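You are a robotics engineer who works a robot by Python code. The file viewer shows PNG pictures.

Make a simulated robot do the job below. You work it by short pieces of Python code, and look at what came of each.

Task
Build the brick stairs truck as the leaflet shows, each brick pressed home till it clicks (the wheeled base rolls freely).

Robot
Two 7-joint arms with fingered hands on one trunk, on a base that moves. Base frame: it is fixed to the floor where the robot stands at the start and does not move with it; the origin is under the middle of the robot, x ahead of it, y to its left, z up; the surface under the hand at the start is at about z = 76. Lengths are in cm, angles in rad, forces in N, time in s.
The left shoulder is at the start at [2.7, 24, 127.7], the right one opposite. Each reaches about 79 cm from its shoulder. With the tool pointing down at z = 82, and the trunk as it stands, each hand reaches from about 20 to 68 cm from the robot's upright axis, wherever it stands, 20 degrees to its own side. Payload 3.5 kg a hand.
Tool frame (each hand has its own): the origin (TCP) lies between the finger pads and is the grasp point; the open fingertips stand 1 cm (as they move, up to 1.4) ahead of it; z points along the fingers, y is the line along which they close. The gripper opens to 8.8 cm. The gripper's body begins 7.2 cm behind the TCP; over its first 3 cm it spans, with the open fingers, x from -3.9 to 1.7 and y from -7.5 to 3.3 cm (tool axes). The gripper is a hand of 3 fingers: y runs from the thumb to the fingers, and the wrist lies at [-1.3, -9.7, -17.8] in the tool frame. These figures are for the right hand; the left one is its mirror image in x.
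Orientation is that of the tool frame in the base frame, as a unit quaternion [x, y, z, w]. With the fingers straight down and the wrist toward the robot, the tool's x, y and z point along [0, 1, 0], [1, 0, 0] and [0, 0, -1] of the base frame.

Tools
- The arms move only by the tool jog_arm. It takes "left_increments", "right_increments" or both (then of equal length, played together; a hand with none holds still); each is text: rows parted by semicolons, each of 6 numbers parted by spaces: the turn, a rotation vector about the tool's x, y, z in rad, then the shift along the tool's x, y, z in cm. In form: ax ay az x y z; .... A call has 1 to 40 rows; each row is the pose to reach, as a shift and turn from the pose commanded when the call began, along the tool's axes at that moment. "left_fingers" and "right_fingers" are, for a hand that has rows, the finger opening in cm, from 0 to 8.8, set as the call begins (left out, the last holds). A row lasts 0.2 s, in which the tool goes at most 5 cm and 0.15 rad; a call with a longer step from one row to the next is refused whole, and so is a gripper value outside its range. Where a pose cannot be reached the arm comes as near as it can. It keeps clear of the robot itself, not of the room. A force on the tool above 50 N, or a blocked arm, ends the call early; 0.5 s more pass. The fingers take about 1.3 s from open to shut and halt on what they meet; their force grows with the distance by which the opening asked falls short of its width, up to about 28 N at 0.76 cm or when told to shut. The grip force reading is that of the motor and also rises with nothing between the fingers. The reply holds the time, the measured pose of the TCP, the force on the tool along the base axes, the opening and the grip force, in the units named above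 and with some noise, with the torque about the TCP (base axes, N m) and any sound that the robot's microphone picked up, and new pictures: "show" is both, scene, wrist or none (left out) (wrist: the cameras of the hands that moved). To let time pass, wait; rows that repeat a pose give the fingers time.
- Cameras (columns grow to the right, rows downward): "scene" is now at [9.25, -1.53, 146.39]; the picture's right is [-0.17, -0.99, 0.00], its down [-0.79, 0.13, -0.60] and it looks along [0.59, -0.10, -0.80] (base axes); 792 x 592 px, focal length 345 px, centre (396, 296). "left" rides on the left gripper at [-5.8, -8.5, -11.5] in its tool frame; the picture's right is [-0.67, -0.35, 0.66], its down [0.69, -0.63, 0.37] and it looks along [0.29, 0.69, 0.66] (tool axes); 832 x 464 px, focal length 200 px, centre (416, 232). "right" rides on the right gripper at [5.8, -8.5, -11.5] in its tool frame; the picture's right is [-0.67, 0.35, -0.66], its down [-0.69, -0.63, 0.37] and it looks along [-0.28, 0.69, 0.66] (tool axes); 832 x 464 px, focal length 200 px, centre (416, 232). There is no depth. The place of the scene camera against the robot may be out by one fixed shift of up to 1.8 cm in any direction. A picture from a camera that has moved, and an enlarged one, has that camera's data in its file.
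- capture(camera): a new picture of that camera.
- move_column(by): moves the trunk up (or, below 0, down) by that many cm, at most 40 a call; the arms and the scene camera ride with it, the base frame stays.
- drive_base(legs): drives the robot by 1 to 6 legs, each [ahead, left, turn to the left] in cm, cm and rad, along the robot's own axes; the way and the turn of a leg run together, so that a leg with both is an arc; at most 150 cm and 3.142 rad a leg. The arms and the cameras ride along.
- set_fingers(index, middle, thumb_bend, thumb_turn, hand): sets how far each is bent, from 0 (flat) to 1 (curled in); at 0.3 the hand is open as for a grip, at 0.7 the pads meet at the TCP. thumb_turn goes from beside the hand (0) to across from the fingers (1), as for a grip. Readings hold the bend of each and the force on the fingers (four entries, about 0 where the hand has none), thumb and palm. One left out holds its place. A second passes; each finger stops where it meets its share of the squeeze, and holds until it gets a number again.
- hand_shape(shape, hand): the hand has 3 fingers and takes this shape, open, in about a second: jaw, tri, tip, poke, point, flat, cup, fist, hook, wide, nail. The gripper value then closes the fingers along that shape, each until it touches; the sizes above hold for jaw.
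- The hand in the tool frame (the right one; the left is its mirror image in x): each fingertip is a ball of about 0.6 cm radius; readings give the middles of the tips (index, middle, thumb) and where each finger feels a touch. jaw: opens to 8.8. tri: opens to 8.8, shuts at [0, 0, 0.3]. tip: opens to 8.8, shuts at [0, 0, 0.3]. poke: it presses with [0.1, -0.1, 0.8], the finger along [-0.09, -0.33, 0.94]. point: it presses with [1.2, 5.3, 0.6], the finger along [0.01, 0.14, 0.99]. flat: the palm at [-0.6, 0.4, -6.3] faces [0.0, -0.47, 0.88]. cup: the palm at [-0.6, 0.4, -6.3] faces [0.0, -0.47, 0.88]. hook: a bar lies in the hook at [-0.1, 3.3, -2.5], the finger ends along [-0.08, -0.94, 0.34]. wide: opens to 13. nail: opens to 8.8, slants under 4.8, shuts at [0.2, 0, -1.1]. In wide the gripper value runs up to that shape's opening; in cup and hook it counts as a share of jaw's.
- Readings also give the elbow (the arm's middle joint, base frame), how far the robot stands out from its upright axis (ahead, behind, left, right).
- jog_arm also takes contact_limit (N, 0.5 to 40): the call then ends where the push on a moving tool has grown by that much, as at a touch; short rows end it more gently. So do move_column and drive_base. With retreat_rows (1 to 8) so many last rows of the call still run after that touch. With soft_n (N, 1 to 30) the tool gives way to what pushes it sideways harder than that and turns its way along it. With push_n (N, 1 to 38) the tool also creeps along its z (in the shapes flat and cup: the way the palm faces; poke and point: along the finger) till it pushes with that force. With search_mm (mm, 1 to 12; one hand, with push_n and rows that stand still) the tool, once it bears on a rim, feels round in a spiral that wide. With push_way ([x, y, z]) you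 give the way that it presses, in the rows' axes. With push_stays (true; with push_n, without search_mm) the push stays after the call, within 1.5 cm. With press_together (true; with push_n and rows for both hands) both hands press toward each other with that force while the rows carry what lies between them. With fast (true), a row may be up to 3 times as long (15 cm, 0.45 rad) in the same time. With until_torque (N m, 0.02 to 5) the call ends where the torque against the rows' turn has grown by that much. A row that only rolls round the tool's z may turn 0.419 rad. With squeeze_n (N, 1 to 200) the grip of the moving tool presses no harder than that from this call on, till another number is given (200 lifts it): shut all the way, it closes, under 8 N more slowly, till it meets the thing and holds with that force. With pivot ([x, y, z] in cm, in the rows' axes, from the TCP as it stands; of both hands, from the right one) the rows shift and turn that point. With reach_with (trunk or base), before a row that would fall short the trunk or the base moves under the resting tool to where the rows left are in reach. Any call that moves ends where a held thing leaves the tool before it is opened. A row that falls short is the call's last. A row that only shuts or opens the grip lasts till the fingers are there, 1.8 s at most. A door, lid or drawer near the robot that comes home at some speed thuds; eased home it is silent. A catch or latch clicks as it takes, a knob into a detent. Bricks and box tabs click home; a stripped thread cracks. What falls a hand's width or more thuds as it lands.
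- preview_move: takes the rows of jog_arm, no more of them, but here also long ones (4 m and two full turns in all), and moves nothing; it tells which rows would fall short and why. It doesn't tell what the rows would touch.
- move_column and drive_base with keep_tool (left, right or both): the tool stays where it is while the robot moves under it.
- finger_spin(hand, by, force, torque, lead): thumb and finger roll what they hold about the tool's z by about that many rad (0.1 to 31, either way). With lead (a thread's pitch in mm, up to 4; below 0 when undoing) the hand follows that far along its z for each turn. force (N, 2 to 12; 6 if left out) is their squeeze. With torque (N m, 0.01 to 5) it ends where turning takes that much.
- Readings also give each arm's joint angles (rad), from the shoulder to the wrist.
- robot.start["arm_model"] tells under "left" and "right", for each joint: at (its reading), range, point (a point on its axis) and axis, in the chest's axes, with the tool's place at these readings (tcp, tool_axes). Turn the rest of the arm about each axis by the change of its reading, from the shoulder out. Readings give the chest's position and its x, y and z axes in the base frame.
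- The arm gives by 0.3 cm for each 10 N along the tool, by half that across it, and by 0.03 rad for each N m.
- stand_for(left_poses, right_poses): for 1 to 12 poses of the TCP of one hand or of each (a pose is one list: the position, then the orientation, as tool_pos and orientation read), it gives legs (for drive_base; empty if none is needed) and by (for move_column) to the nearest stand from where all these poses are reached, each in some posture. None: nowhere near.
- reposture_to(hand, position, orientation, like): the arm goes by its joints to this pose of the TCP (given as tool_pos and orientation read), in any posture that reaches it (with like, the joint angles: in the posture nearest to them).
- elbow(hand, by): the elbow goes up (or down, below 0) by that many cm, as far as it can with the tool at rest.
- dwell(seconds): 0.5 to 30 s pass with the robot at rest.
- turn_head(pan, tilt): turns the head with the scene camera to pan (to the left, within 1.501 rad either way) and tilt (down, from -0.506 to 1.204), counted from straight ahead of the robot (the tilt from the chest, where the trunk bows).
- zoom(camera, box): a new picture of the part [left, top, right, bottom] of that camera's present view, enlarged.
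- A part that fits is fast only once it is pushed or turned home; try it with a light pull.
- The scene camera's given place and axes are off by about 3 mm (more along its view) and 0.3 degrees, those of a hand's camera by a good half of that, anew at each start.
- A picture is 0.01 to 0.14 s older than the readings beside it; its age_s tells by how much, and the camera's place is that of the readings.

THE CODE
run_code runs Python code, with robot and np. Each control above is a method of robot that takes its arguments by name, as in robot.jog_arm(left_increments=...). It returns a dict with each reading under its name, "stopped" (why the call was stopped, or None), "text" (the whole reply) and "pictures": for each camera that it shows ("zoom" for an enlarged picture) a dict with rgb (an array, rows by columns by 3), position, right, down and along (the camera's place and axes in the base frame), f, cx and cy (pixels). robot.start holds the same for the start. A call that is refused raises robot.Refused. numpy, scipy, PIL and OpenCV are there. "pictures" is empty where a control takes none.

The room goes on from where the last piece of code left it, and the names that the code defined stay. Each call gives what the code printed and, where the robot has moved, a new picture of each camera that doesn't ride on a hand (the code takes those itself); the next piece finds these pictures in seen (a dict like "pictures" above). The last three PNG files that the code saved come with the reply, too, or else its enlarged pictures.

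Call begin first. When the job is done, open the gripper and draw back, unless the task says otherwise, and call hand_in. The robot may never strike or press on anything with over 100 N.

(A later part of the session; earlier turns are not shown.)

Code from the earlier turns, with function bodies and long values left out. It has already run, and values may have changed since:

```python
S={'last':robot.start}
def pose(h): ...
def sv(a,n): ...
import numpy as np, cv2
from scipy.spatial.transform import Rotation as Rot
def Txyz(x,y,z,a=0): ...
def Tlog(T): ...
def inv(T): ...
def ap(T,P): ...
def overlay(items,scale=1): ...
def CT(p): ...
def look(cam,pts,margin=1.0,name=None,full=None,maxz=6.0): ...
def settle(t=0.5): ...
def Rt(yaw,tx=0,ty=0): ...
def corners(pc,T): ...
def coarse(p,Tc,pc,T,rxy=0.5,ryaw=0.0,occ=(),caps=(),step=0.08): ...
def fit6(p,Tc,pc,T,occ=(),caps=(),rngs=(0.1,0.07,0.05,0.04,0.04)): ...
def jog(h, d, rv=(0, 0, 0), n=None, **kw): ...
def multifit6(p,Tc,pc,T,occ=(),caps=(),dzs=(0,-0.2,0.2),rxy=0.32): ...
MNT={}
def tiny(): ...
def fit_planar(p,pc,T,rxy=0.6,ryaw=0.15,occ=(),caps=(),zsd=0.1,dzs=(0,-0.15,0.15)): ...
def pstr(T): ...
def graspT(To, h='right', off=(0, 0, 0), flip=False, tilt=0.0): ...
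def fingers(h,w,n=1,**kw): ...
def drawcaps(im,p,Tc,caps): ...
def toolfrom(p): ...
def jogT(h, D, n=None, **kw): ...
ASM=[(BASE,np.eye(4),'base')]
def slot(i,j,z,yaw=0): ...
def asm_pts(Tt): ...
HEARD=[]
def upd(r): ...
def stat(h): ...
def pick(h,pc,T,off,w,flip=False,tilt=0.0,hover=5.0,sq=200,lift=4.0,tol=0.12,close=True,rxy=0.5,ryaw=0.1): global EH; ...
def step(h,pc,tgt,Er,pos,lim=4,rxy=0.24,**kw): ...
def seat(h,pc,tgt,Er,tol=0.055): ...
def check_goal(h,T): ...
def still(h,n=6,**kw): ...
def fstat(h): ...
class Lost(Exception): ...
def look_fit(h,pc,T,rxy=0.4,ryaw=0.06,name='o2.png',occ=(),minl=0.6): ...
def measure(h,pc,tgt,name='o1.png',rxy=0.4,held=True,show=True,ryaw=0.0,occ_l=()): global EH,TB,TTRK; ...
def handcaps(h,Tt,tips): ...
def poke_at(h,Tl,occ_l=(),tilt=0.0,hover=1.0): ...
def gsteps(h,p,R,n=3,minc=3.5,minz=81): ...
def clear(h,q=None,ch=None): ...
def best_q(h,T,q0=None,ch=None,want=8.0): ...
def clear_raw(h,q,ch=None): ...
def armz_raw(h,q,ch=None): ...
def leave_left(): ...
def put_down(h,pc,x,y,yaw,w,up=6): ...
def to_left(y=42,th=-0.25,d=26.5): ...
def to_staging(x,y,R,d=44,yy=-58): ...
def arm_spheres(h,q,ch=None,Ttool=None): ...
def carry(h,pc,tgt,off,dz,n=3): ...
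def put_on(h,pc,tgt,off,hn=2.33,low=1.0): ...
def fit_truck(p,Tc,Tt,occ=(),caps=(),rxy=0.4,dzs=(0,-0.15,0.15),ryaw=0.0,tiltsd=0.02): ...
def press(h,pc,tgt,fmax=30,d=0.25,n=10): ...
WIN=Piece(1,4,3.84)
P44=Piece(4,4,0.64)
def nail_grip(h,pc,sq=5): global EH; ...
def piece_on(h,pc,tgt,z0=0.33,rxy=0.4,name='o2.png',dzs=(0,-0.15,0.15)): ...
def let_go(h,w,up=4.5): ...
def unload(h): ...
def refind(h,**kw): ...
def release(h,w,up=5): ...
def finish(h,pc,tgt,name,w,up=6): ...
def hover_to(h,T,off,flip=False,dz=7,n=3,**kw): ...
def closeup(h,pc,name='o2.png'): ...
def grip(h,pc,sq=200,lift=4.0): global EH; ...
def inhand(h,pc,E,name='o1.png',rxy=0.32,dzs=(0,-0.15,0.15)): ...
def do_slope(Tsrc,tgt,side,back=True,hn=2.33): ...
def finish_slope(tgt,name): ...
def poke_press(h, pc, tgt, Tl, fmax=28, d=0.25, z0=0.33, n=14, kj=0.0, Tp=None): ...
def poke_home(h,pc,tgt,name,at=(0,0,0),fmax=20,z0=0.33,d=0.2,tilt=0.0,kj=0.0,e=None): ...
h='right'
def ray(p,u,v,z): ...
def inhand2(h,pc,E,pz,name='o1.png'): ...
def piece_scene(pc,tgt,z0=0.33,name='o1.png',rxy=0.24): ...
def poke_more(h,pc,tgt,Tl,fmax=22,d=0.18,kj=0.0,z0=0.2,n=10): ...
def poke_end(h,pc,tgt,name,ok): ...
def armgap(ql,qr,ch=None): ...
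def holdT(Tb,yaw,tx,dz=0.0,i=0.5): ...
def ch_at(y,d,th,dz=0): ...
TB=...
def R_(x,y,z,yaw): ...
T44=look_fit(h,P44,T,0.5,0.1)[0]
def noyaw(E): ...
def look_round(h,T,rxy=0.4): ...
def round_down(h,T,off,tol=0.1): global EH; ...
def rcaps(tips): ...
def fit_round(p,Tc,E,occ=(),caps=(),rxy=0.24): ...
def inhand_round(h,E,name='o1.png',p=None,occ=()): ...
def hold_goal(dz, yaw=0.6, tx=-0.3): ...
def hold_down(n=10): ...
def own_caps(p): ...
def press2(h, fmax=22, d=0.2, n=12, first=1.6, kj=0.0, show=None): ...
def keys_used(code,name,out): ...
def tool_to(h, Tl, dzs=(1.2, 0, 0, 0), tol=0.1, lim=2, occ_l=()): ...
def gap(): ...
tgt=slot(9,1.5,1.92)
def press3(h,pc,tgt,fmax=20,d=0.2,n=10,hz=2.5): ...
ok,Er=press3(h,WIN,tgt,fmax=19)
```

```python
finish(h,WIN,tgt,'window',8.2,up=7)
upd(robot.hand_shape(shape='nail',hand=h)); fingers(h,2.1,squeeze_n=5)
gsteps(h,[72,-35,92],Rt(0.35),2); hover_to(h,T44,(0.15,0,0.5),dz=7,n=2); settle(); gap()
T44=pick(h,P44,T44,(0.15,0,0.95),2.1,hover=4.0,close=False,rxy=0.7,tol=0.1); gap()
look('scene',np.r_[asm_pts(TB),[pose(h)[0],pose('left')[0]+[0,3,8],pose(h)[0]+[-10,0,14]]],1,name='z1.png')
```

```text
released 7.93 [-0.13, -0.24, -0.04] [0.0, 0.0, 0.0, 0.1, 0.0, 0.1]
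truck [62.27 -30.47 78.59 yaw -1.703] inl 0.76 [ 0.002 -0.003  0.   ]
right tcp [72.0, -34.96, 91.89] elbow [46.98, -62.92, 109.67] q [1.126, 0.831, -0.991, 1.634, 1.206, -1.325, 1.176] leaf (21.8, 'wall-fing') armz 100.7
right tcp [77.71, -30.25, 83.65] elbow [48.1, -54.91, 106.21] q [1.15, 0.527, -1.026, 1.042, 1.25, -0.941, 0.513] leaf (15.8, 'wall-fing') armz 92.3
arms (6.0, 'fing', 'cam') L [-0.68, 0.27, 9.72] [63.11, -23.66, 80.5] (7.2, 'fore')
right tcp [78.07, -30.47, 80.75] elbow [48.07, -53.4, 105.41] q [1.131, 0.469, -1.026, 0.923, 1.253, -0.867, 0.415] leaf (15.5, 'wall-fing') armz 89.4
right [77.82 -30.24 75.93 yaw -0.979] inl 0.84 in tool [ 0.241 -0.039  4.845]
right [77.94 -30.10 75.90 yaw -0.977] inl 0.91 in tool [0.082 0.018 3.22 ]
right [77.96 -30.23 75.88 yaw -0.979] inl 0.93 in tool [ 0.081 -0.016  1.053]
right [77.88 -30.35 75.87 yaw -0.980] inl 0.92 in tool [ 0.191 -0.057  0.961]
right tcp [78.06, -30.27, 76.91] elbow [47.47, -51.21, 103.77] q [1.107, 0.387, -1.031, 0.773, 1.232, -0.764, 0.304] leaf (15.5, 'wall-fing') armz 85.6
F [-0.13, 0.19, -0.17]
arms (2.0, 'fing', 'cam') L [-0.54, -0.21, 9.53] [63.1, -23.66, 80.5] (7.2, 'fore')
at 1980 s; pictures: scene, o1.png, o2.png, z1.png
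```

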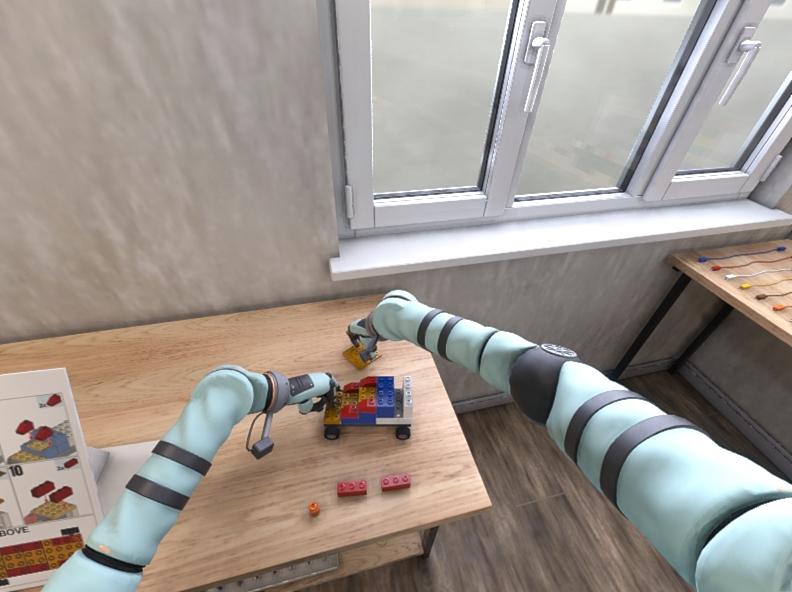

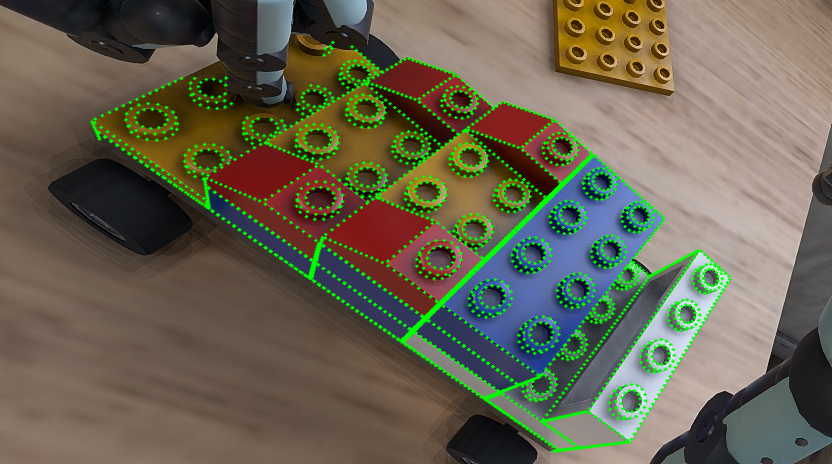

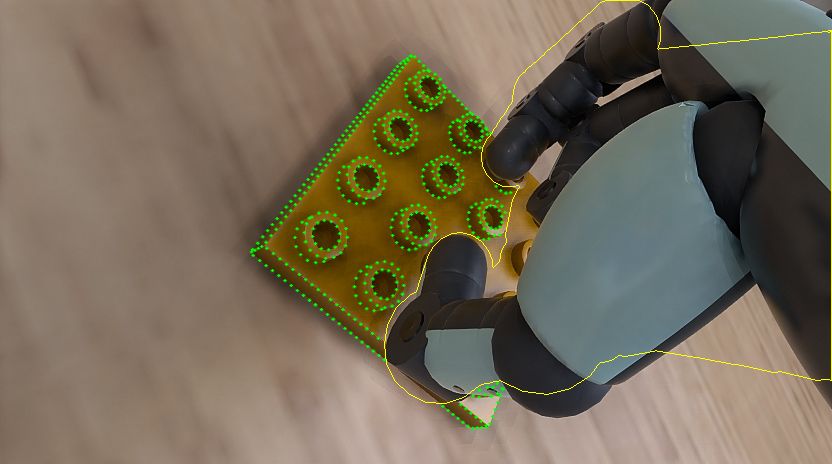

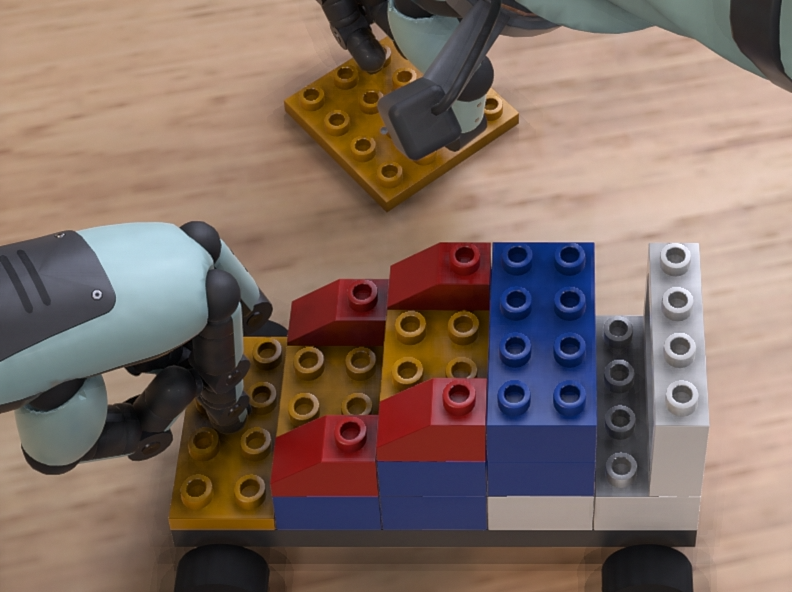

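```python
still(h,6,push_n=3); fstat(h); T44,EH,p=look_fit(h,P44,T44,0.2,0.02); print(Tlog(graspT(EH,h,(0.15,0,0))))
still(h,8,w=0,squeeze_n=5,push_n=3); fstat(h)
jog(h,[0,0,0.8],n=1); jog(h,[0,0,0.8],n=1); fstat(h); EH=inhand2(h,P44,EH,1.0); gap()
```

```text
[78.11, -30.38, 76.37] w 2.07 F [-0.65, -0.14, 1.47] ff [2.1, 0.0, 0.0, 0.1, 0.2, 0.0] tips [[0.16, 1.64, -1.05], [-0.75, -0.26, -4.03], [0.1, -1.68, -1.24]] touch [[0.11, 2.16, -0.73], None, None]
right [77.81 -30.19 75.93 yaw -0.974] inl 0.90 in tool [ 0.149 -0.098  0.354]
[-0.001 -0.098  0.354 -0.002  0.006 -0.004]
[78.09, -30.4, 76.32] w 1.44 F [-0.1, 1.06, 4.02] ff [8.3, 0.0, 0.0, 0.1, 6.5, 0.1] tips [[0.24, 1.21, -1.02], [-0.72, -0.18, -4.81], [0.16, -1.49, -1.19]] touch [[0.21, 0.87, -0.65], None, [0.27, -1.41, -0.6]]
[78.09, -30.36, 77.8] w 1.38 F [0.03, -0.21, 0.38] ff [10.2, 0.0, 0.1, 0.0, 6.7, 0.0] tips [[0.33, 1.18, -1.02], [-0.72, -0.18, -4.81], [0.18, -1.52, -1.22]] touch [[0.14, 0.9, -0.61], None, [0.3, -1.23, -0.54]]
in hand [-0.005  0.011  0.008] [ 0.239 -0.037  0.346] inl 0.87
arms (2.3, 'fing', 'cam') L [0.16, 0.19, 9.75] [63.1, -23.55, 80.54] (7.2, 'fore')
at 1987 s; pictures: scene, o2.png, o1.png
```

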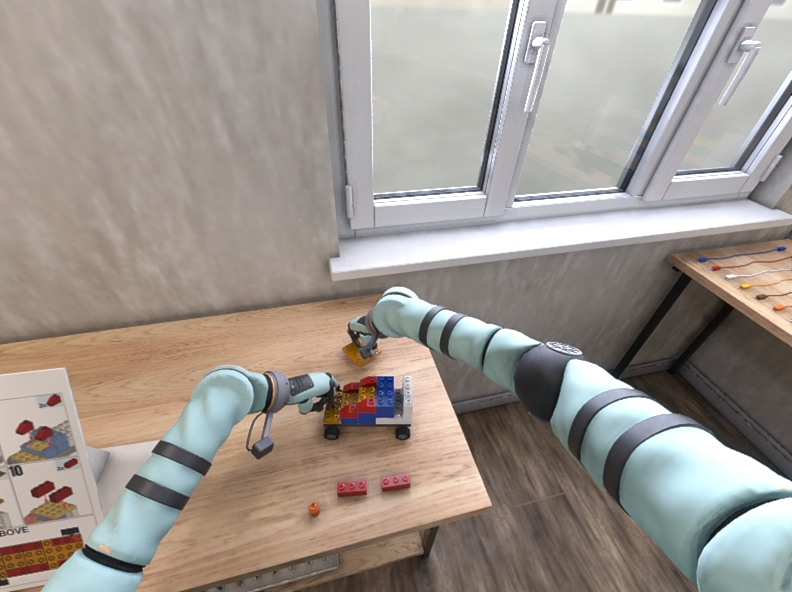

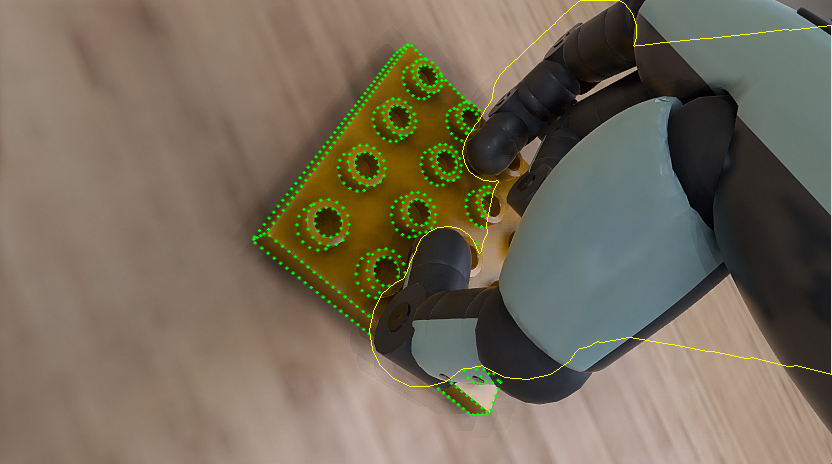

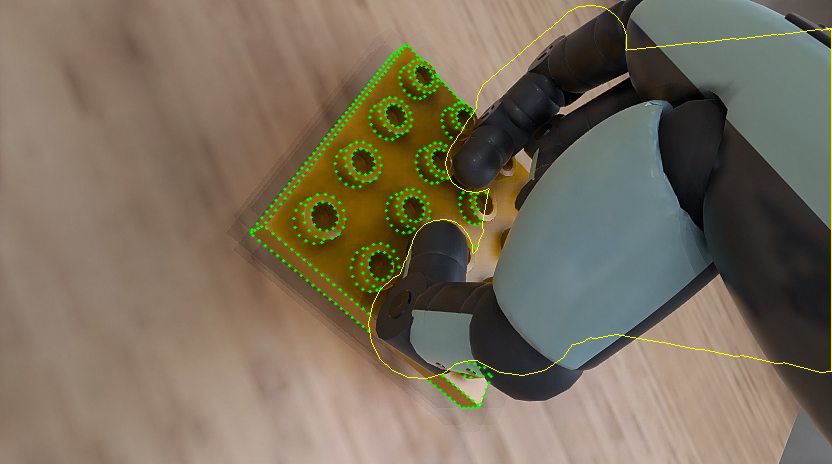

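```python
jog(h,[0,0,10],n=8); tgt=slot(7.5,1.5,5.76)
gsteps(h,[71,-34.5,88.2],Rt(0.25),2)
Er=carry(h,P44,tgt,(0.1,0),2.6); gap()
Er,F=step(h,P44,tgt,Er,(0.0,0,1.2),lim=2)
Er,F=seat(h,P44,tgt,Er); fstat(h); closeup(h,P44); gap()
```

```text
right tcp [70.92, -34.47, 88.25] elbow [46.11, -62.31, 107.08] q [1.051, 0.77, -1.0, 1.642, 1.059, -1.375, 1.351] leaf (22.7, 'wall-fing') armz 96.8
!! stopped in row 1 (right hand): the held thing left the tool; the commanded pose is now the measured one ['stopped in row 1 (right hand): the held thing left the tool; the commanded pose is now the measured one']
right tcp [61.99, -35.5, 88.15] elbow [44.62, -63.22, 104.87] q [0.953, 0.77, -1.014, 1.993, 1.126, -1.976, 2.108] leaf (31.7, 'wall-fing') armz 96.8
Traceback (most recent call last):
  File "code215", line 3, in <module>
    Er=carry(h,P44,tgt,(0.1,0),2.6); gap()
  File "code98", line 7, in carry
    return measure(h,pc,tgt,rxy=0.56)
  File "code74", line 32, in measure
    if it['inl']<0.5 or ih['inl']<0.55: raise Lost('fits %.2f %.2f'%(ih['inl'],it['inl']))
                                        ^^^^^^^^^^^^^^^^^^^^^^^^^^^^^^^^^^^^^^^^^^^^^^^^^^
Lost: fits 0.18 0.76
at 1995 s; pictures: scene, o1.png
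```

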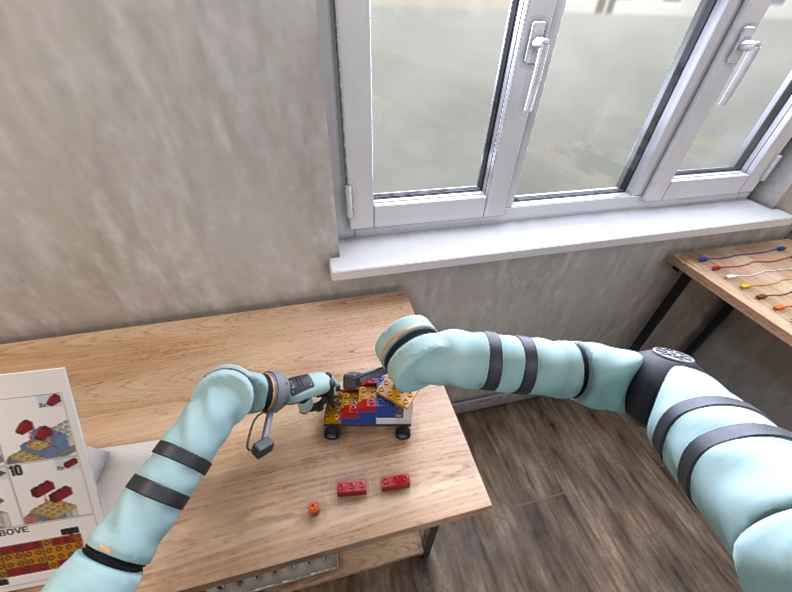

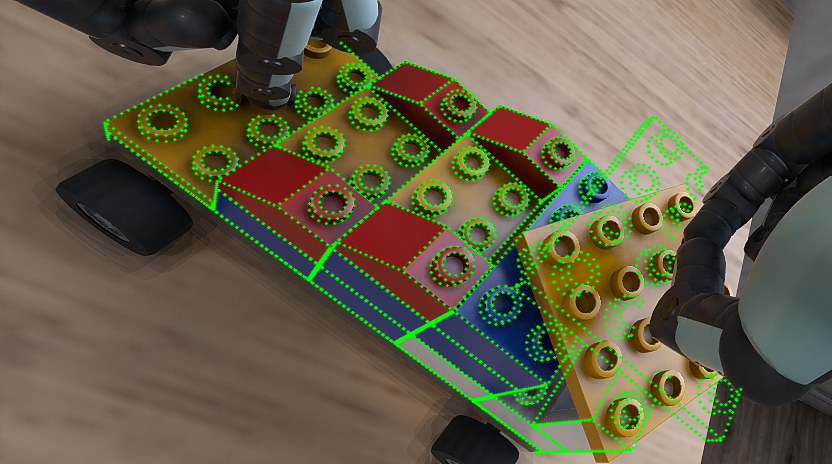

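```python
fstat(h); jog(h,[0,0,3]); settle()
measure(h,None,None,held=False,occ_l=[(P44,tgt@Txyz(0.8,0,0.41,0.7))],name=None)
p=look(h,corners(P44,TB@tgt),2.5); caps=own_caps(p); best=None
for a in (-0.8,-0.5,0.5,0.8):
    for dx,dy in ((0.5,0),(1.5,0),(0.5,-1),(1.5,-1),(0.5,1),(1.5,1)):
        T1,s=coarse(p,CT(p),P44,TB@tgt@Txyz(dx,dy,0.41,a),0.7,0.16,(),caps,step=0.12)
        if best is None or s>best[0]: best=(s,T1)
Tq,info=fit6(p,CT(p),P44,best[1],(),caps); print(best[0],info['inl'],Tlog(inv(TB@tgt)@Tq),(inv(TB@tgt)@Tq)[:3,3]); sv(overlay([(p,CT(p),P44,Tq,[],caps)]),'o1.png')
look('scene',asm_pts(TB),2,name='z1.png'); look('left',corners(P44,Tq),2,name='z2.png')
```

```text
[61.99, -35.51, 88.15] w 0.0 F [0.15, -0.34, 0.05] ff [0.1, 0.0, 0.1, 0.1, 0.1, 0.0] tips [[0.36, 0.23, -1.0], [-0.74, -0.33, -4.6], [0.16, -0.53, -1.18]] touch None
truck [62.24 -30.52 78.42 yaw -1.704] inl 0.78 [-0.    -0.002 -0.   ]
0.5127439482720928 0.858433734939759 [ 0.967  0.231  0.464 -0.004  0.001 -0.527] [0.967 0.231 0.464]
at 1997 s; pictures: scene, o1.png, z1.png, z2.png
```

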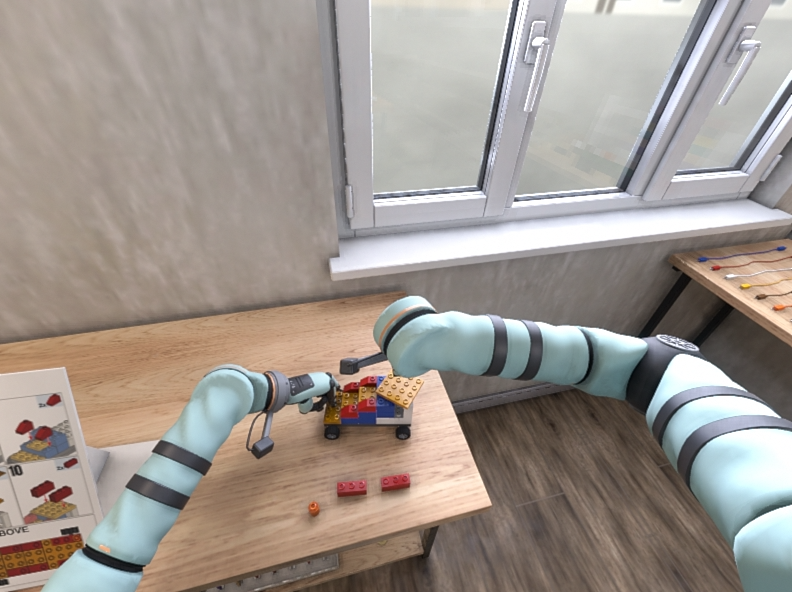

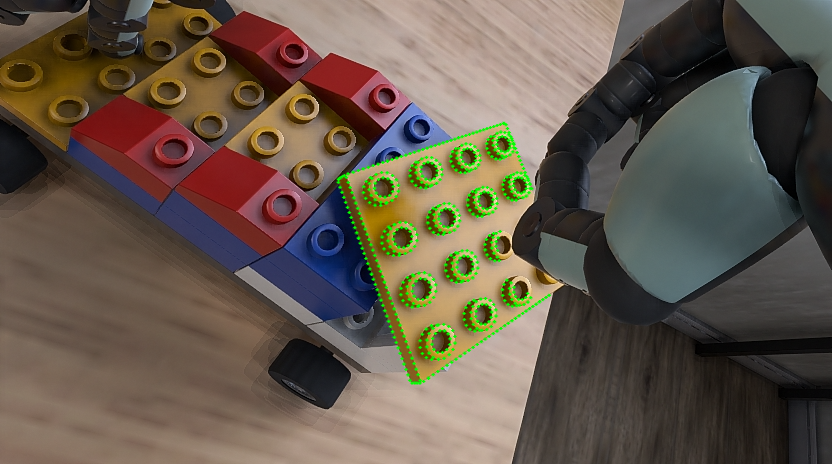

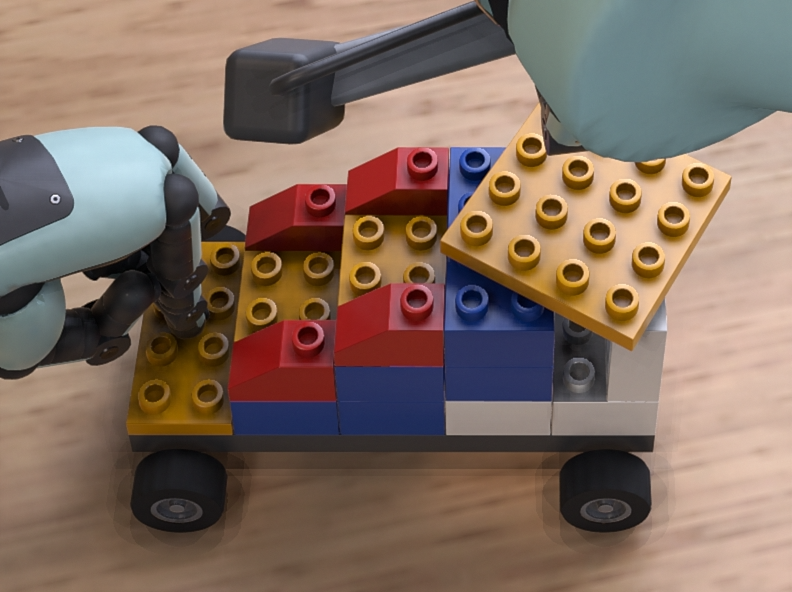

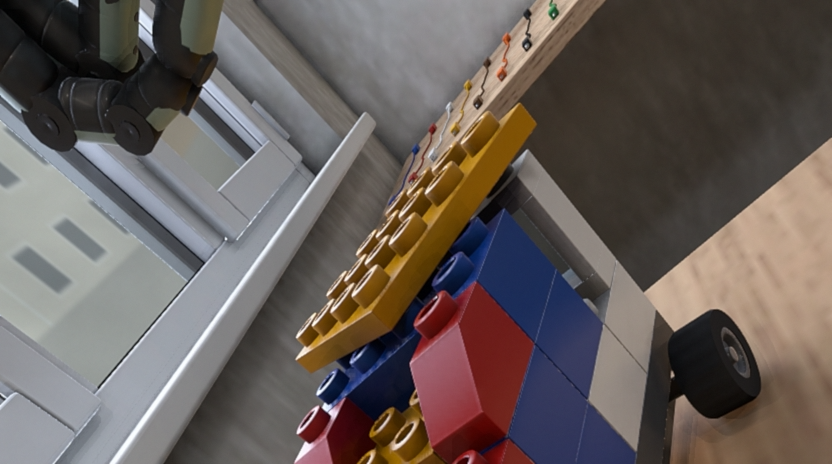

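```python
Eq=inv(TB)@Tq; Eq[2,3]=tgt[2,3]+0.41; Eq=Txyz(Eq[0,3],Eq[1,3],Eq[2,3],np.arctan2(Eq[1,0],Eq[0,0]))
for dz in (4,0):
    Tg=graspT(TB@Eq,h,(1.3,0,0.62+dz)); q,s=best_q(h,Tg); print(s,armgap(S['last']['left_joint angles'],q)); check_goal(h,Tg)
upd(robot.hand_shape(shape='jaw',hand=h)); fingers(h,7.8,squeeze_n=16); tiny()
```

```text
err 0.98 (32.1, 'cam') armz 94.2 q [ 0.85  0.57 -0.82  1.93  1.52 -2.76  2.9 ] el [ 43. -59. 100.] (9.3, 'wrist', 'cam')
goal: ik err 0.00 (31.7, 'cam') armz 98.2 [ 1.75  0.77 -1.89  1.95  1.6  -1.74  2.98] every row is in reach
err 0.00 (31.8, 'cam') armz 90.7 q [ 0.74  0.48 -0.78  1.88  1.26 -2.67  2.75] el [ 41. -58.  97.] (6.7, 'hand', 'cam')
goal: ik err 0.00 (31.8, 'cam') armz 90.1 [ 0.72  0.46 -0.75  1.87  1.24 -2.68  2.72] every row is in reach
at 1998 s; pictures: scene, none.png
```

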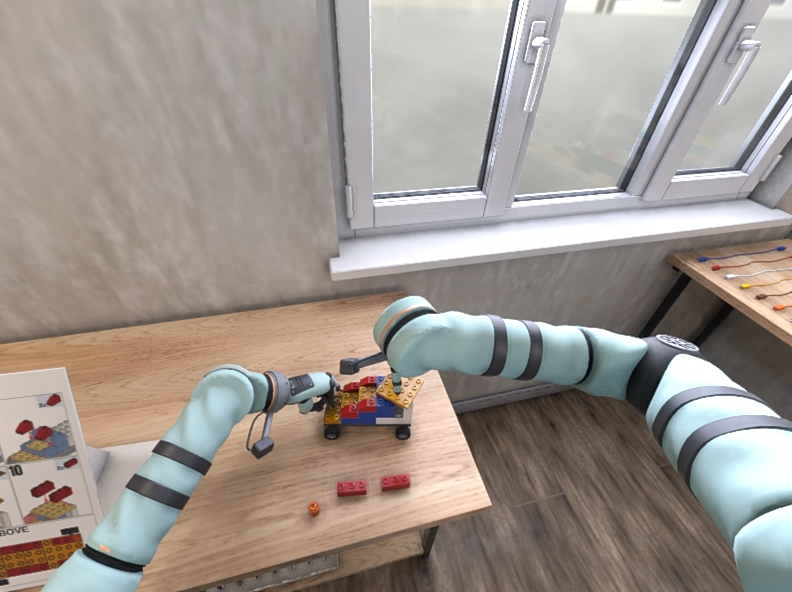

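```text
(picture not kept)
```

```python
Tg=graspT(TB@Eq,h,(1.3,0,0.62+2.4)); gsteps(h,Tg[:3,3],Rot.from_matrix(Tg[:3,:3]),3); settle(); gap()
Tq=TB@Eq
def plate_fit(Tq,rxy=0.4):
    p=look(h,corners(P44,Tq),0.8); caps=own_caps(p); T2,info=fit_planar(p,P44,Tq,rxy,0.04,caps=caps); sv(overlay([(p,CT(p),P44,T2,[],caps)]),'o2.png')
    E=inv(toolfrom(p))@T2; print(pstr(T2),'inl %.2f'%info['inl'],Tlog(graspT(E,h,(1.3,0,0.62))))
    if info['inl']<0.6: raise Lost('plate')
    return T2,E
for k in range(5):
    Tq,E=plate_fit(Tq); D=graspT(E,h,(1.3,0,0.62))
    if k and np.abs(D[:3,3]).max()<0.1: break
    r=jogT(h,D,contact_limit=2); settle()
    if r['stopped']: print(r['stopped']); break
EH=E; fstat(h); stat(h); gap()
```

```text
right tcp [61.04, -37.29, 88.45] elbow [46.67, -60.5, 106.07] q [1.063, 0.7, -1.108, 1.925, 1.576, -2.522, 2.993] leaf (31.6, 'cam') armz 97.0
arms (8.4, 'wrist', 'cam') L [-0.39, -0.12, 9.53] [63.06, -23.43, 80.54] (7.3, 'fore')
[61.71 -36.10 85.27 yaw -2.231] inl 0.92 [ 0.014 -0.033  2.469 -0.003  0.009  0.   ]
[61.64 -36.23 85.33 yaw -2.231] inl 0.92 [-0.059  0.091 -0.03  -0.    -0.001  0.001]
[60.8, -37.18, 85.91] w 8.03 F [-0.12, 0.32, 0.4] ff [0.0, 0.0, 0.0, 0.1, 0.0, 0.1] tips [[0.48, 4.24, 0.36], [-0.95, 4.43, 0.4], [0.1, -4.35, 0.36]] touch None
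right tcp [60.8, -37.18, 85.91] elbow [45.72, -60.26, 104.19] q [1.007, 0.675, -1.117, 1.894, 1.442, -2.44, 2.923] leaf (31.6, 'cam') armz 94.5
arms (6.8, 'hand', 'cam') L [-0.08, 0.08, 9.52] [63.05, -23.44, 80.54] (7.3, 'fore')
at 2004 s; pictures: scene, o2.png
```

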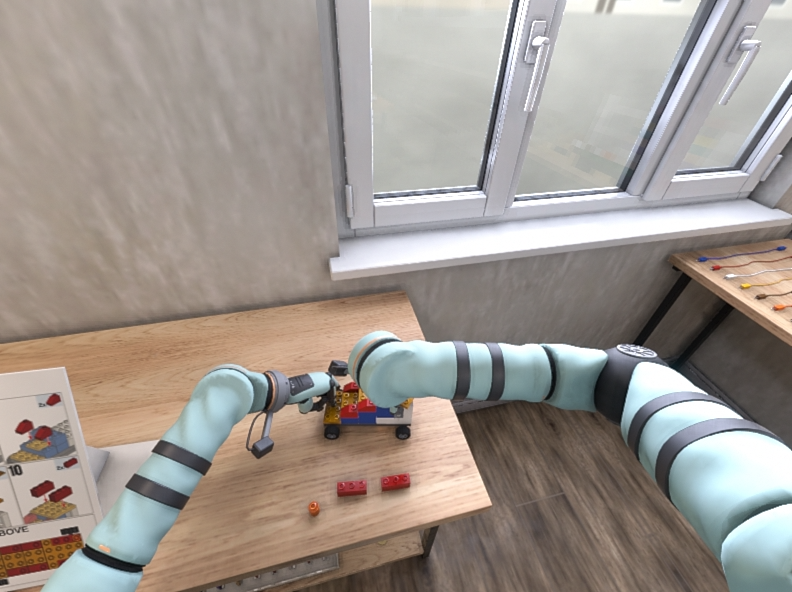

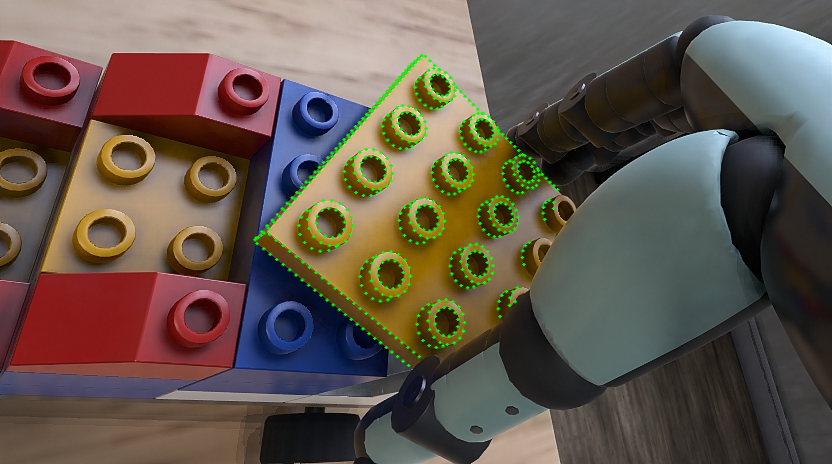

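```python
still(h,8,w=0,squeeze_n=14); fstat(h); jog(h,[0,0,0.45],n=2); fstat(h); EH=inhand(h,P44,EH); Er=measure(h,P44,tgt)
```

```text
[60.8, -37.18, 85.91] w 6.02 F [-0.07, 0.02, -0.28] ff [4.5, 7.4, 0.1, 0.1, 12.1, 0.0] tips [[0.45, 3.8, 0.55], [-1.0, 3.72, 0.36], [0.02, -3.32, 0.28]] touch [[0.44, 3.32, 0.12], [-0.93, 3.39, 0.28], [0.05, -2.9, 0.16]]
[60.9, -37.14, 86.4] w 6.07 F [0.06, 0.35, 0.01] ff [4.1, 8.3, 0.1, 0.1, 12.3, 0.0] tips [[0.45, 3.8, 0.55], [-0.83, 3.71, 0.26], [-0.11, -3.3, 0.34]] touch [[0.52, 3.39, -0.01], [-0.91, 3.39, 0.28], [-0.03, -2.89, 0.16]]
in hand [ 0.008 -0.     0.022] [1.266 0.292 0.513] inl 0.91
err [ 0.993  0.486  1.017 -0.008  0.005 -0.548] inl 0.93/0.76 truck [62.12 -30.56 78.45 yaw -1.702] hand [1.266 0.293 0.517]
at 2009 s; pictures: scene, o1.png
```

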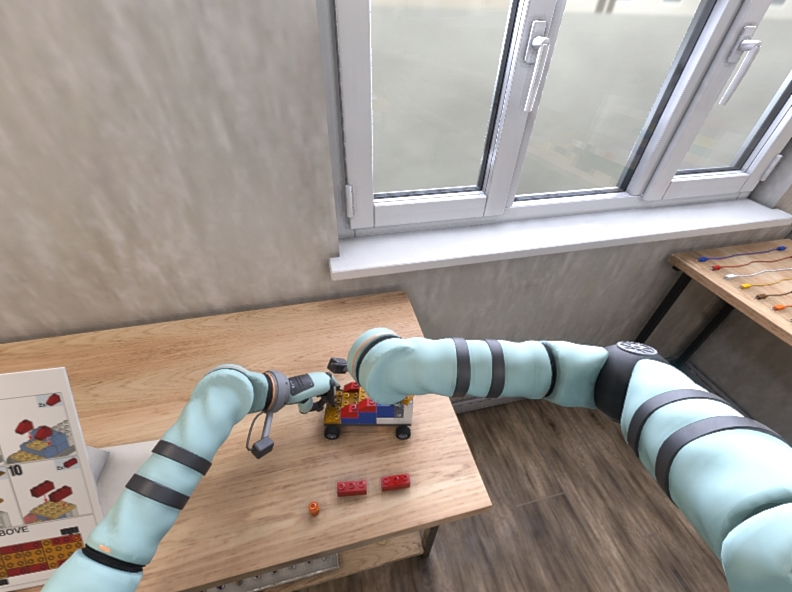

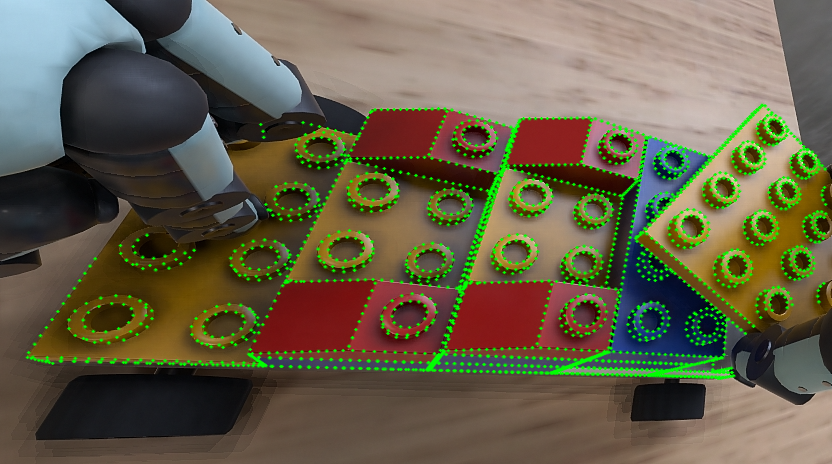

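```python
Er,F=step(h,P44,tgt,Er,(0,0,1.05),lim=2,rxy=0.4)
Er,F=seat(h,P44,tgt,Er); fstat(h); closeup(h,P44); gap()
```

```text
F [-0.14  0.08 -0.25] err [ 0.035 -0.097  0.99   0.007  0.035 -0.012] inl 0.91/0.80 truck [62.35 -30.44 78.51 yaw -1.703] hand [1.276 0.312 0.448]
F [ 0.06 -0.02 -0.3 ] err [ 0.089 -0.093  0.537 -0.002 -0.003  0.003] inl 0.92/0.79 truck [62.33 -30.41 78.42 yaw -1.704] hand [1.276 0.312 0.45 ]
F [ 0.27  0.   -0.06] err [ 0.102  0.072  0.504 -0.003 -0.004  0.003] inl 0.91/0.79 truck [62.24 -30.59 78.53 yaw -1.704] hand [1.277 0.311 0.448]
F [ 0.15 -0.21 -0.41] err [ 0.025 -0.053  0.667  0.002  0.005 -0.004] inl 0.93/0.80 truck [62.19 -30.52 78.68 yaw -1.705] hand [1.278 0.309 0.447]
STOP stopped in row 1 (right hand): the force on the tool changed by as much as was asked; the commanded pose now lies on the row's line, as far along as the tool got
F [-0.87  0.48  1.86] err [ 0.003 -0.008  0.367 -0.     0.011 -0.   ] inl 0.91/0.77 truck [62.25 -30.53 78.59 yaw -1.704] hand [1.269 0.32  0.406]
[61.28, -36.49, 85.62] w 6.0 F [-1.24, 0.61, 1.86] ff [3.5, 7.6, 0.0, 0.0, 12.4, 0.1] tips [[0.41, 3.77, 0.52], [-0.94, 3.75, 0.32], [0.0, -3.36, 0.2]] touch [[0.55, 3.52, -0.03], [-0.91, 3.38, 0.32], [0.02, -2.91, 0.18]]
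arms (8.0, 'fing', 'fing') L [-0.31, -0.79, 9.4] [63.04, -23.45, 80.54] (7.4, 'fore')
at 2017 s; pictures: scene, o1.png, o2.png
```

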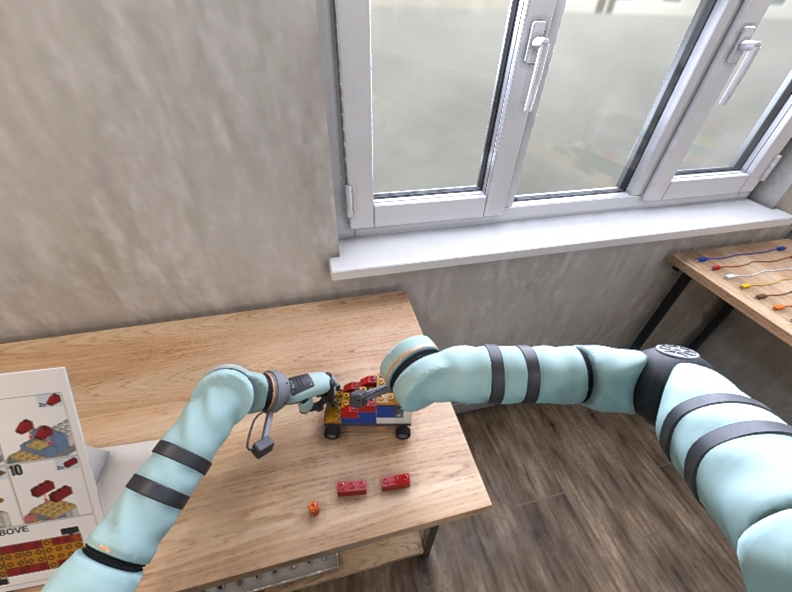

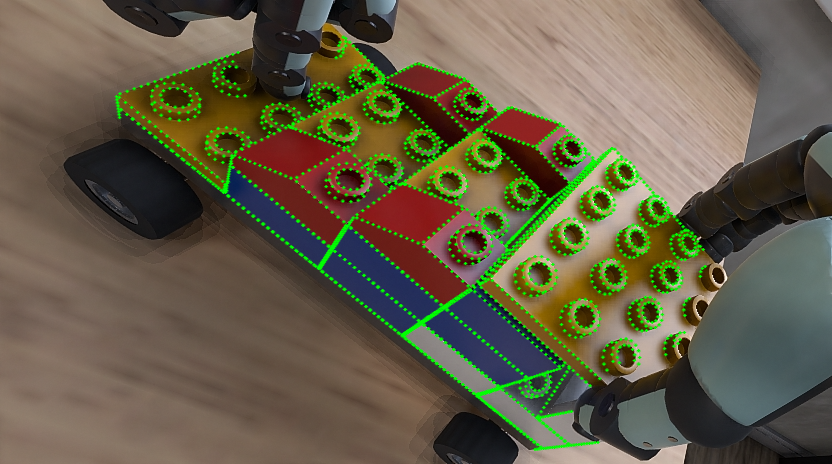

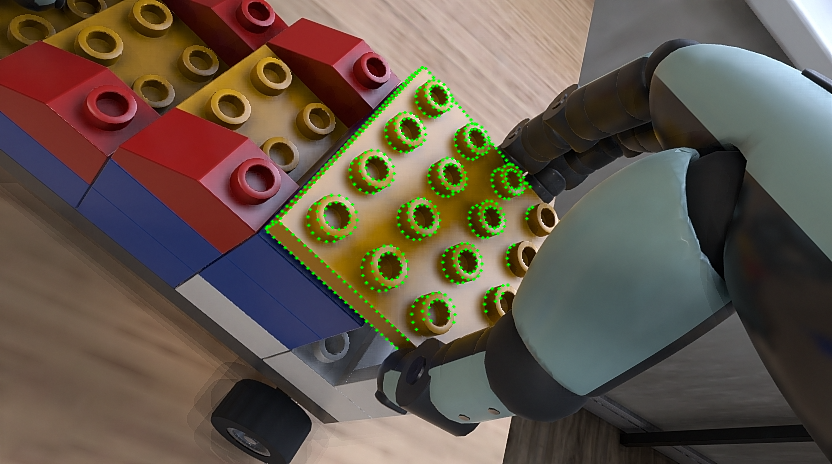

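```python
ok,Er=press3(h,P44,tgt,fmax=3.5,d=0.12,n=2,hz=0.3)
still(h,3,w=0,squeeze_n=4); release(h,7.6,5); settle()
e,inl=piece_on(h,P44,tgt,0.33)
if inl>0.7 and np.abs(e[:2]).max()<0.12 and e[2]<0.45:
    upd(robot.hand_shape(shape='poke',hand=h)); settle()
    Tp=tgt@Txyz(0,0,0.33); Tl=tgt.copy(); Tl[:3,3]=ap(Tp,np.array([-0.05,0.0,0.64+0.2]))
    poke_at(h,Tl,[(P44,Tp)],tilt=-0.28); stat(h); gap()
```

```text
F [0.12 0.16 2.89] L [0.0, -0.33, 9.45] err [ 0.005 -0.005  0.364 -0.     0.01  -0.001] inl 0.91/0.78 truck [62.25 -30.51 78.59 yaw -1.704] hand [1.279 0.34  0.387]
F [-1.51 -0.5   4.45] L [1.05, 0.46, 9.45] err [ 0.003 -0.005  0.354 -0.     0.01  -0.001] inl 0.91/0.77 truck [62.35 -30.40 78.53 yaw -1.704] hand [1.254 0.311 0.342]
released 7.38 [0.33, 0.19, 0.14] [0.1, 0.0, 0.0, 0.1, 0.0, 0.1]
truck [62.25 -30.54 78.51 yaw -1.703] inl 0.80 [ 0.001 -0.002  0.   ]
piece [ 0.002 -0.004  0.362 -0.001  0.009 -0.001] inl 0.90
poke off [ 0.201 -0.783  1.53 ]
poke off [-0.104 -0.16   0.595]
poke off [ 0.052 -0.19   0.013]
poke off [-0.098 -0.015  0.022]
right tcp [61.5, -35.29, 87.89] elbow [44.24, -63.08, 104.11] q [0.955, 0.77, -1.204, 2.094, 0.805, -2.051, 2.335] leaf (32.3, 'cam') armz 94.5
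arms (7.5, 'fing', 'fing') L [0.27, -0.08, 9.9] [63.06, -23.44, 80.54] (7.4, 'fore')
at 2037 s; pictures: scene, o1.png, o2.png
```

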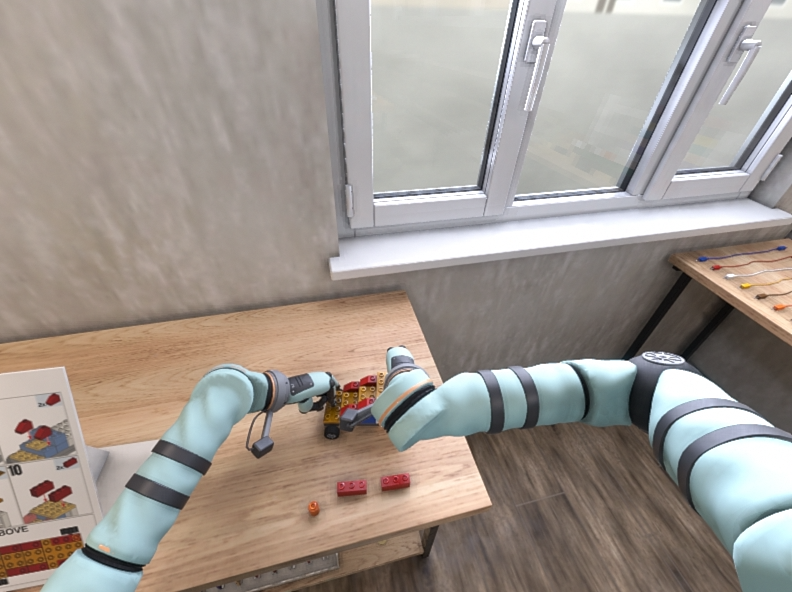

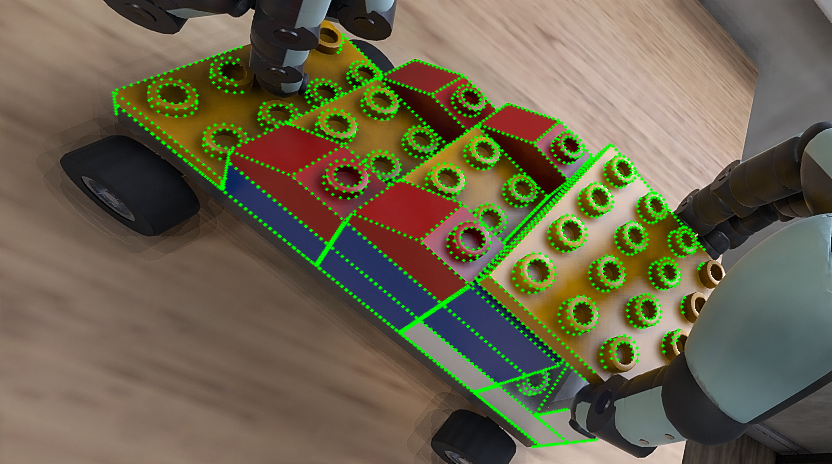

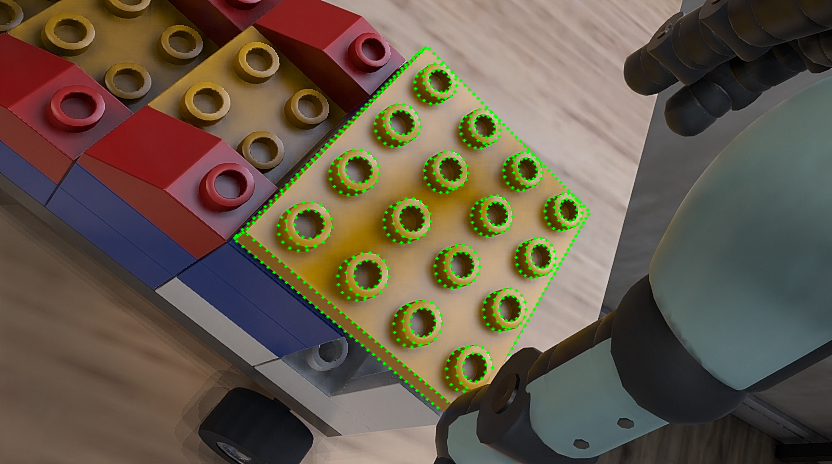

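```python
def poke3(h,pc,tgt,fmax=38,d=0.25,n=16,z0=0.33,first=1.6):
    n0=len(HEARD); Tp=tgt@Txyz(0,0,z0); e=None
    if first: jog(h,[0,0,-first],n=4,contact_limit=2.0)
    for k in range(n):
        r=settle(1.2); F=np.array(r[h+'_mean force'])
        if any('click' in s for _,s in HEARD[n0:]): print('F',F,'CLICKED'); return True,e
        measure(h,None,None,held=False,occ_l=[(pc,Tp)],name=None,show=False,rxy=0.24)
        p=look(h,corners(pc,TB@Tp),0.8); caps=handcaps(h,np.eye(4),p['tips'][h]); oc=[(q,TTRK@t) for q,t,_ in ASM]
        E,info=multifit6(p,MNT[h],pc,TTRK@Tp,oc,caps,dzs=(0,-0.15),rxy=0.08); e=Tlog(inv(TTRK@tgt)@E)
        if info['inl']>0.6: Tp=inv(TTRK)@E
        sv(drawcaps(overlay([(p,MNT[h],pc,E,oc,caps)]),p,MNT[h],caps),'o1.png')
        print('F',F,'L',r['left_mean force'],'piece',e,'inl %.2f'%info['inl'],'tip',ap(inv(TTRK@tgt),np.array(r[h+'_fingertips'][0])),'tilt',S['tilt'])
        if F[2]>fmax or np.hypot(F[0],F[1])>8 or (info['inl']>0.6 and np.abs(e[3:5]).max()>0.15) or np.abs(S['tilt']).max()>0.02: break
        lat=np.clip(0.03*F[:2],-0.1,0.1)*(F[2]>1.5); jog(h,[lat[0],lat[1],-d])
    return False,e
ok,e=poke3(h,P44,tgt,fmax=37); fstat(h)
```

```text
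F [-0.9   0.29  1.4 ] L [0.07, -0.23, 9.5] piece [ 0.006  0.007  0.332  0.001  0.003 -0.001] inl 0.90 tip [ 0.13  -0.047  1.488] tilt [-0.002 -0.002]
F [-1.21 -0.16  5.39] L [0.77, 0.17, 9.87] piece [ 0.007  0.006  0.332  0.001  0.003 -0.001] inl 0.90 tip [ 0.107 -0.032  1.561] tilt [ 0.    -0.002]
F [-0.01 -0.83 11.29] L [1.91, 0.26, 11.05] piece [ 0.009  0.013  0.318 -0.002  0.003 -0.001] inl 0.89 tip [ 0.144 -0.181  1.446] tilt [ 0.002 -0.   ]
F [ 1.39  0.15 14.2 ] L [1.81, -0.83, 10.28] piece [ 0.009  0.012  0.314 -0.003  0.001 -0.002] inl 0.89 tip [ 0.    -0.072  1.484] tilt [ 0.001 -0.001]
F [-1.15  0.72 21.12] L [1.37, -0.44, 11.06] piece [ 0.008  0.015  0.288 -0.011  0.002 -0.001] inl 0.90 tip [ 0.073 -0.146  1.518] tilt [0.002 0.   ]
F [-1.54 -0.72 22.44] L [1.45, 0.61, 10.52] piece [ 0.006  0.019  0.156 -0.051  0.001 -0.001] inl 0.89 tip [ 0.094 -0.205  1.199] tilt [ 0.001 -0.002]
F [-3.36 -1.15 26.76] L [2.2, 1.59, 9.82] piece [ 0.008  0.019  0.145 -0.051 -0.002 -0.002] inl 0.90 tip [ 0.063 -0.137  1.33 ] tilt [ 0.001 -0.002]
   >> 2052.0 heard: click
F [-4.72 -0.4  27.96] CLICKED
[61.19, -35.3, 86.25] w 0.01 F [-3.77, -0.15, 28.83] ff [28.6, 0.0, 0.1, 0.0, 0.1, 0.0] tips [[0.12, 0.31, 0.27], [-0.81, -0.33, -4.04], [0.52, -0.3, -3.37]] touch [[0.3, 0.75, 0.96], None, None]
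at 2054 s; pictures: scene, o1.png
```

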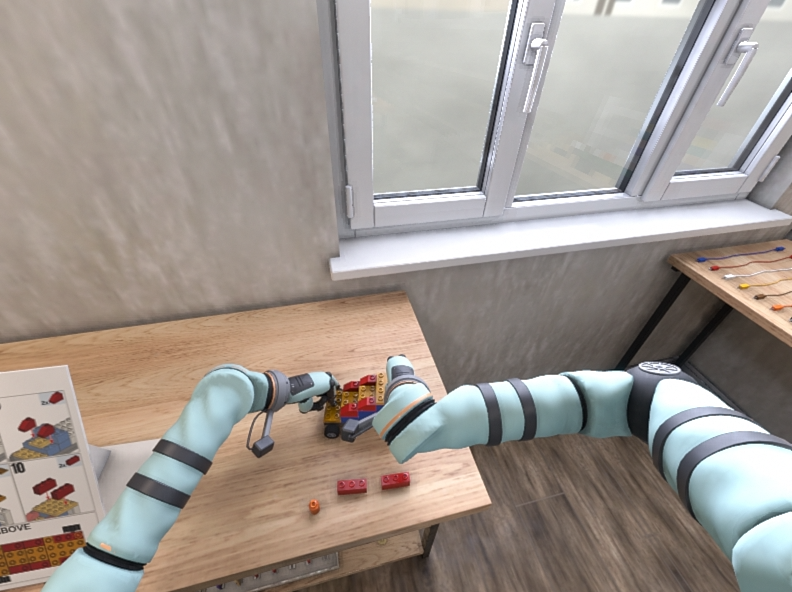

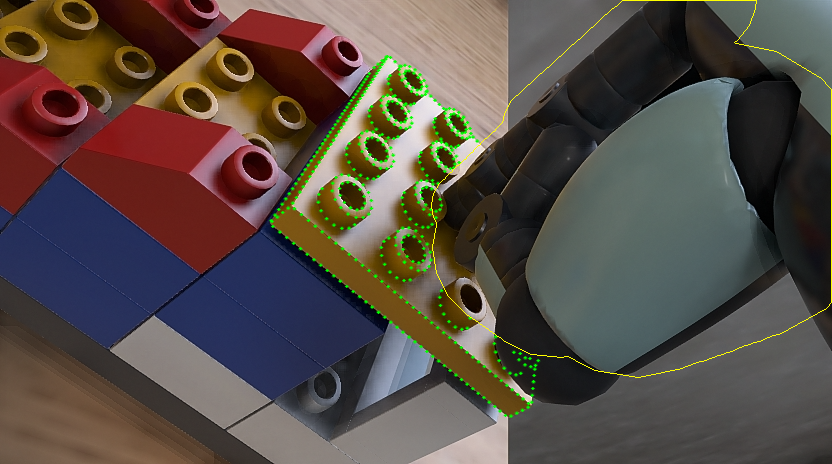

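```python
unload(h); jog(h,[0,0,0.6],n=2); jog(h,[0,0,3]); settle(); e,inl=piece_on(h,P44,tgt,0.0,rxy=0.16,dzs=(0,))
look(h,corners(P44,TB@tgt),1.0,name='z1.png')
ASM.append((P44,tgt,'y44')); refind(h,name=None)
upd(robot.hand_shape(shape='jaw',hand=h)); fingers(h,3.2,squeeze_n=200)
for P in ([56,-35,91],[52,-34.5,88],[49.3,-34,84]):
    q,s=best_q(h,R_(*P,0.0)); print(s)
gap()
```

```text
truck [62.26 -30.37 78.44 yaw -1.701] inl 0.81 [-0.  0.  0.]
piece [ 0.009  0.012 -0.016  0.001 -0.002 -0.001] inl 0.94
truck [62.26 -30.37 78.44 yaw -1.702] inl 0.84 [-0.     0.001  0.   ]
err 0.00 (34.3, 'cam') armz 99.4 q [ 0.99  0.85 -1.06  2.25  1.24 -2.08  2.23] el [ 45. -65. 106.]
err 0.00 (34.3, 'cam') armz 96.4 q [ 0.91  0.8  -1.14  2.32  1.15 -2.17  2.35] el [ 43. -64. 104.]
err 0.00 (33.9, 'cam') armz 92.4 q [ 0.81  0.75 -1.23  2.3   0.99 -2.16  2.37] el [ 41. -64. 101.]
arms (8.3, 'fing', 'fing') L [-0.3, -0.12, 9.38] [62.98, -23.65, 80.48] (7.3, 'fore')
at 2066 s; pictures: scene, o2.png, z1.png
```

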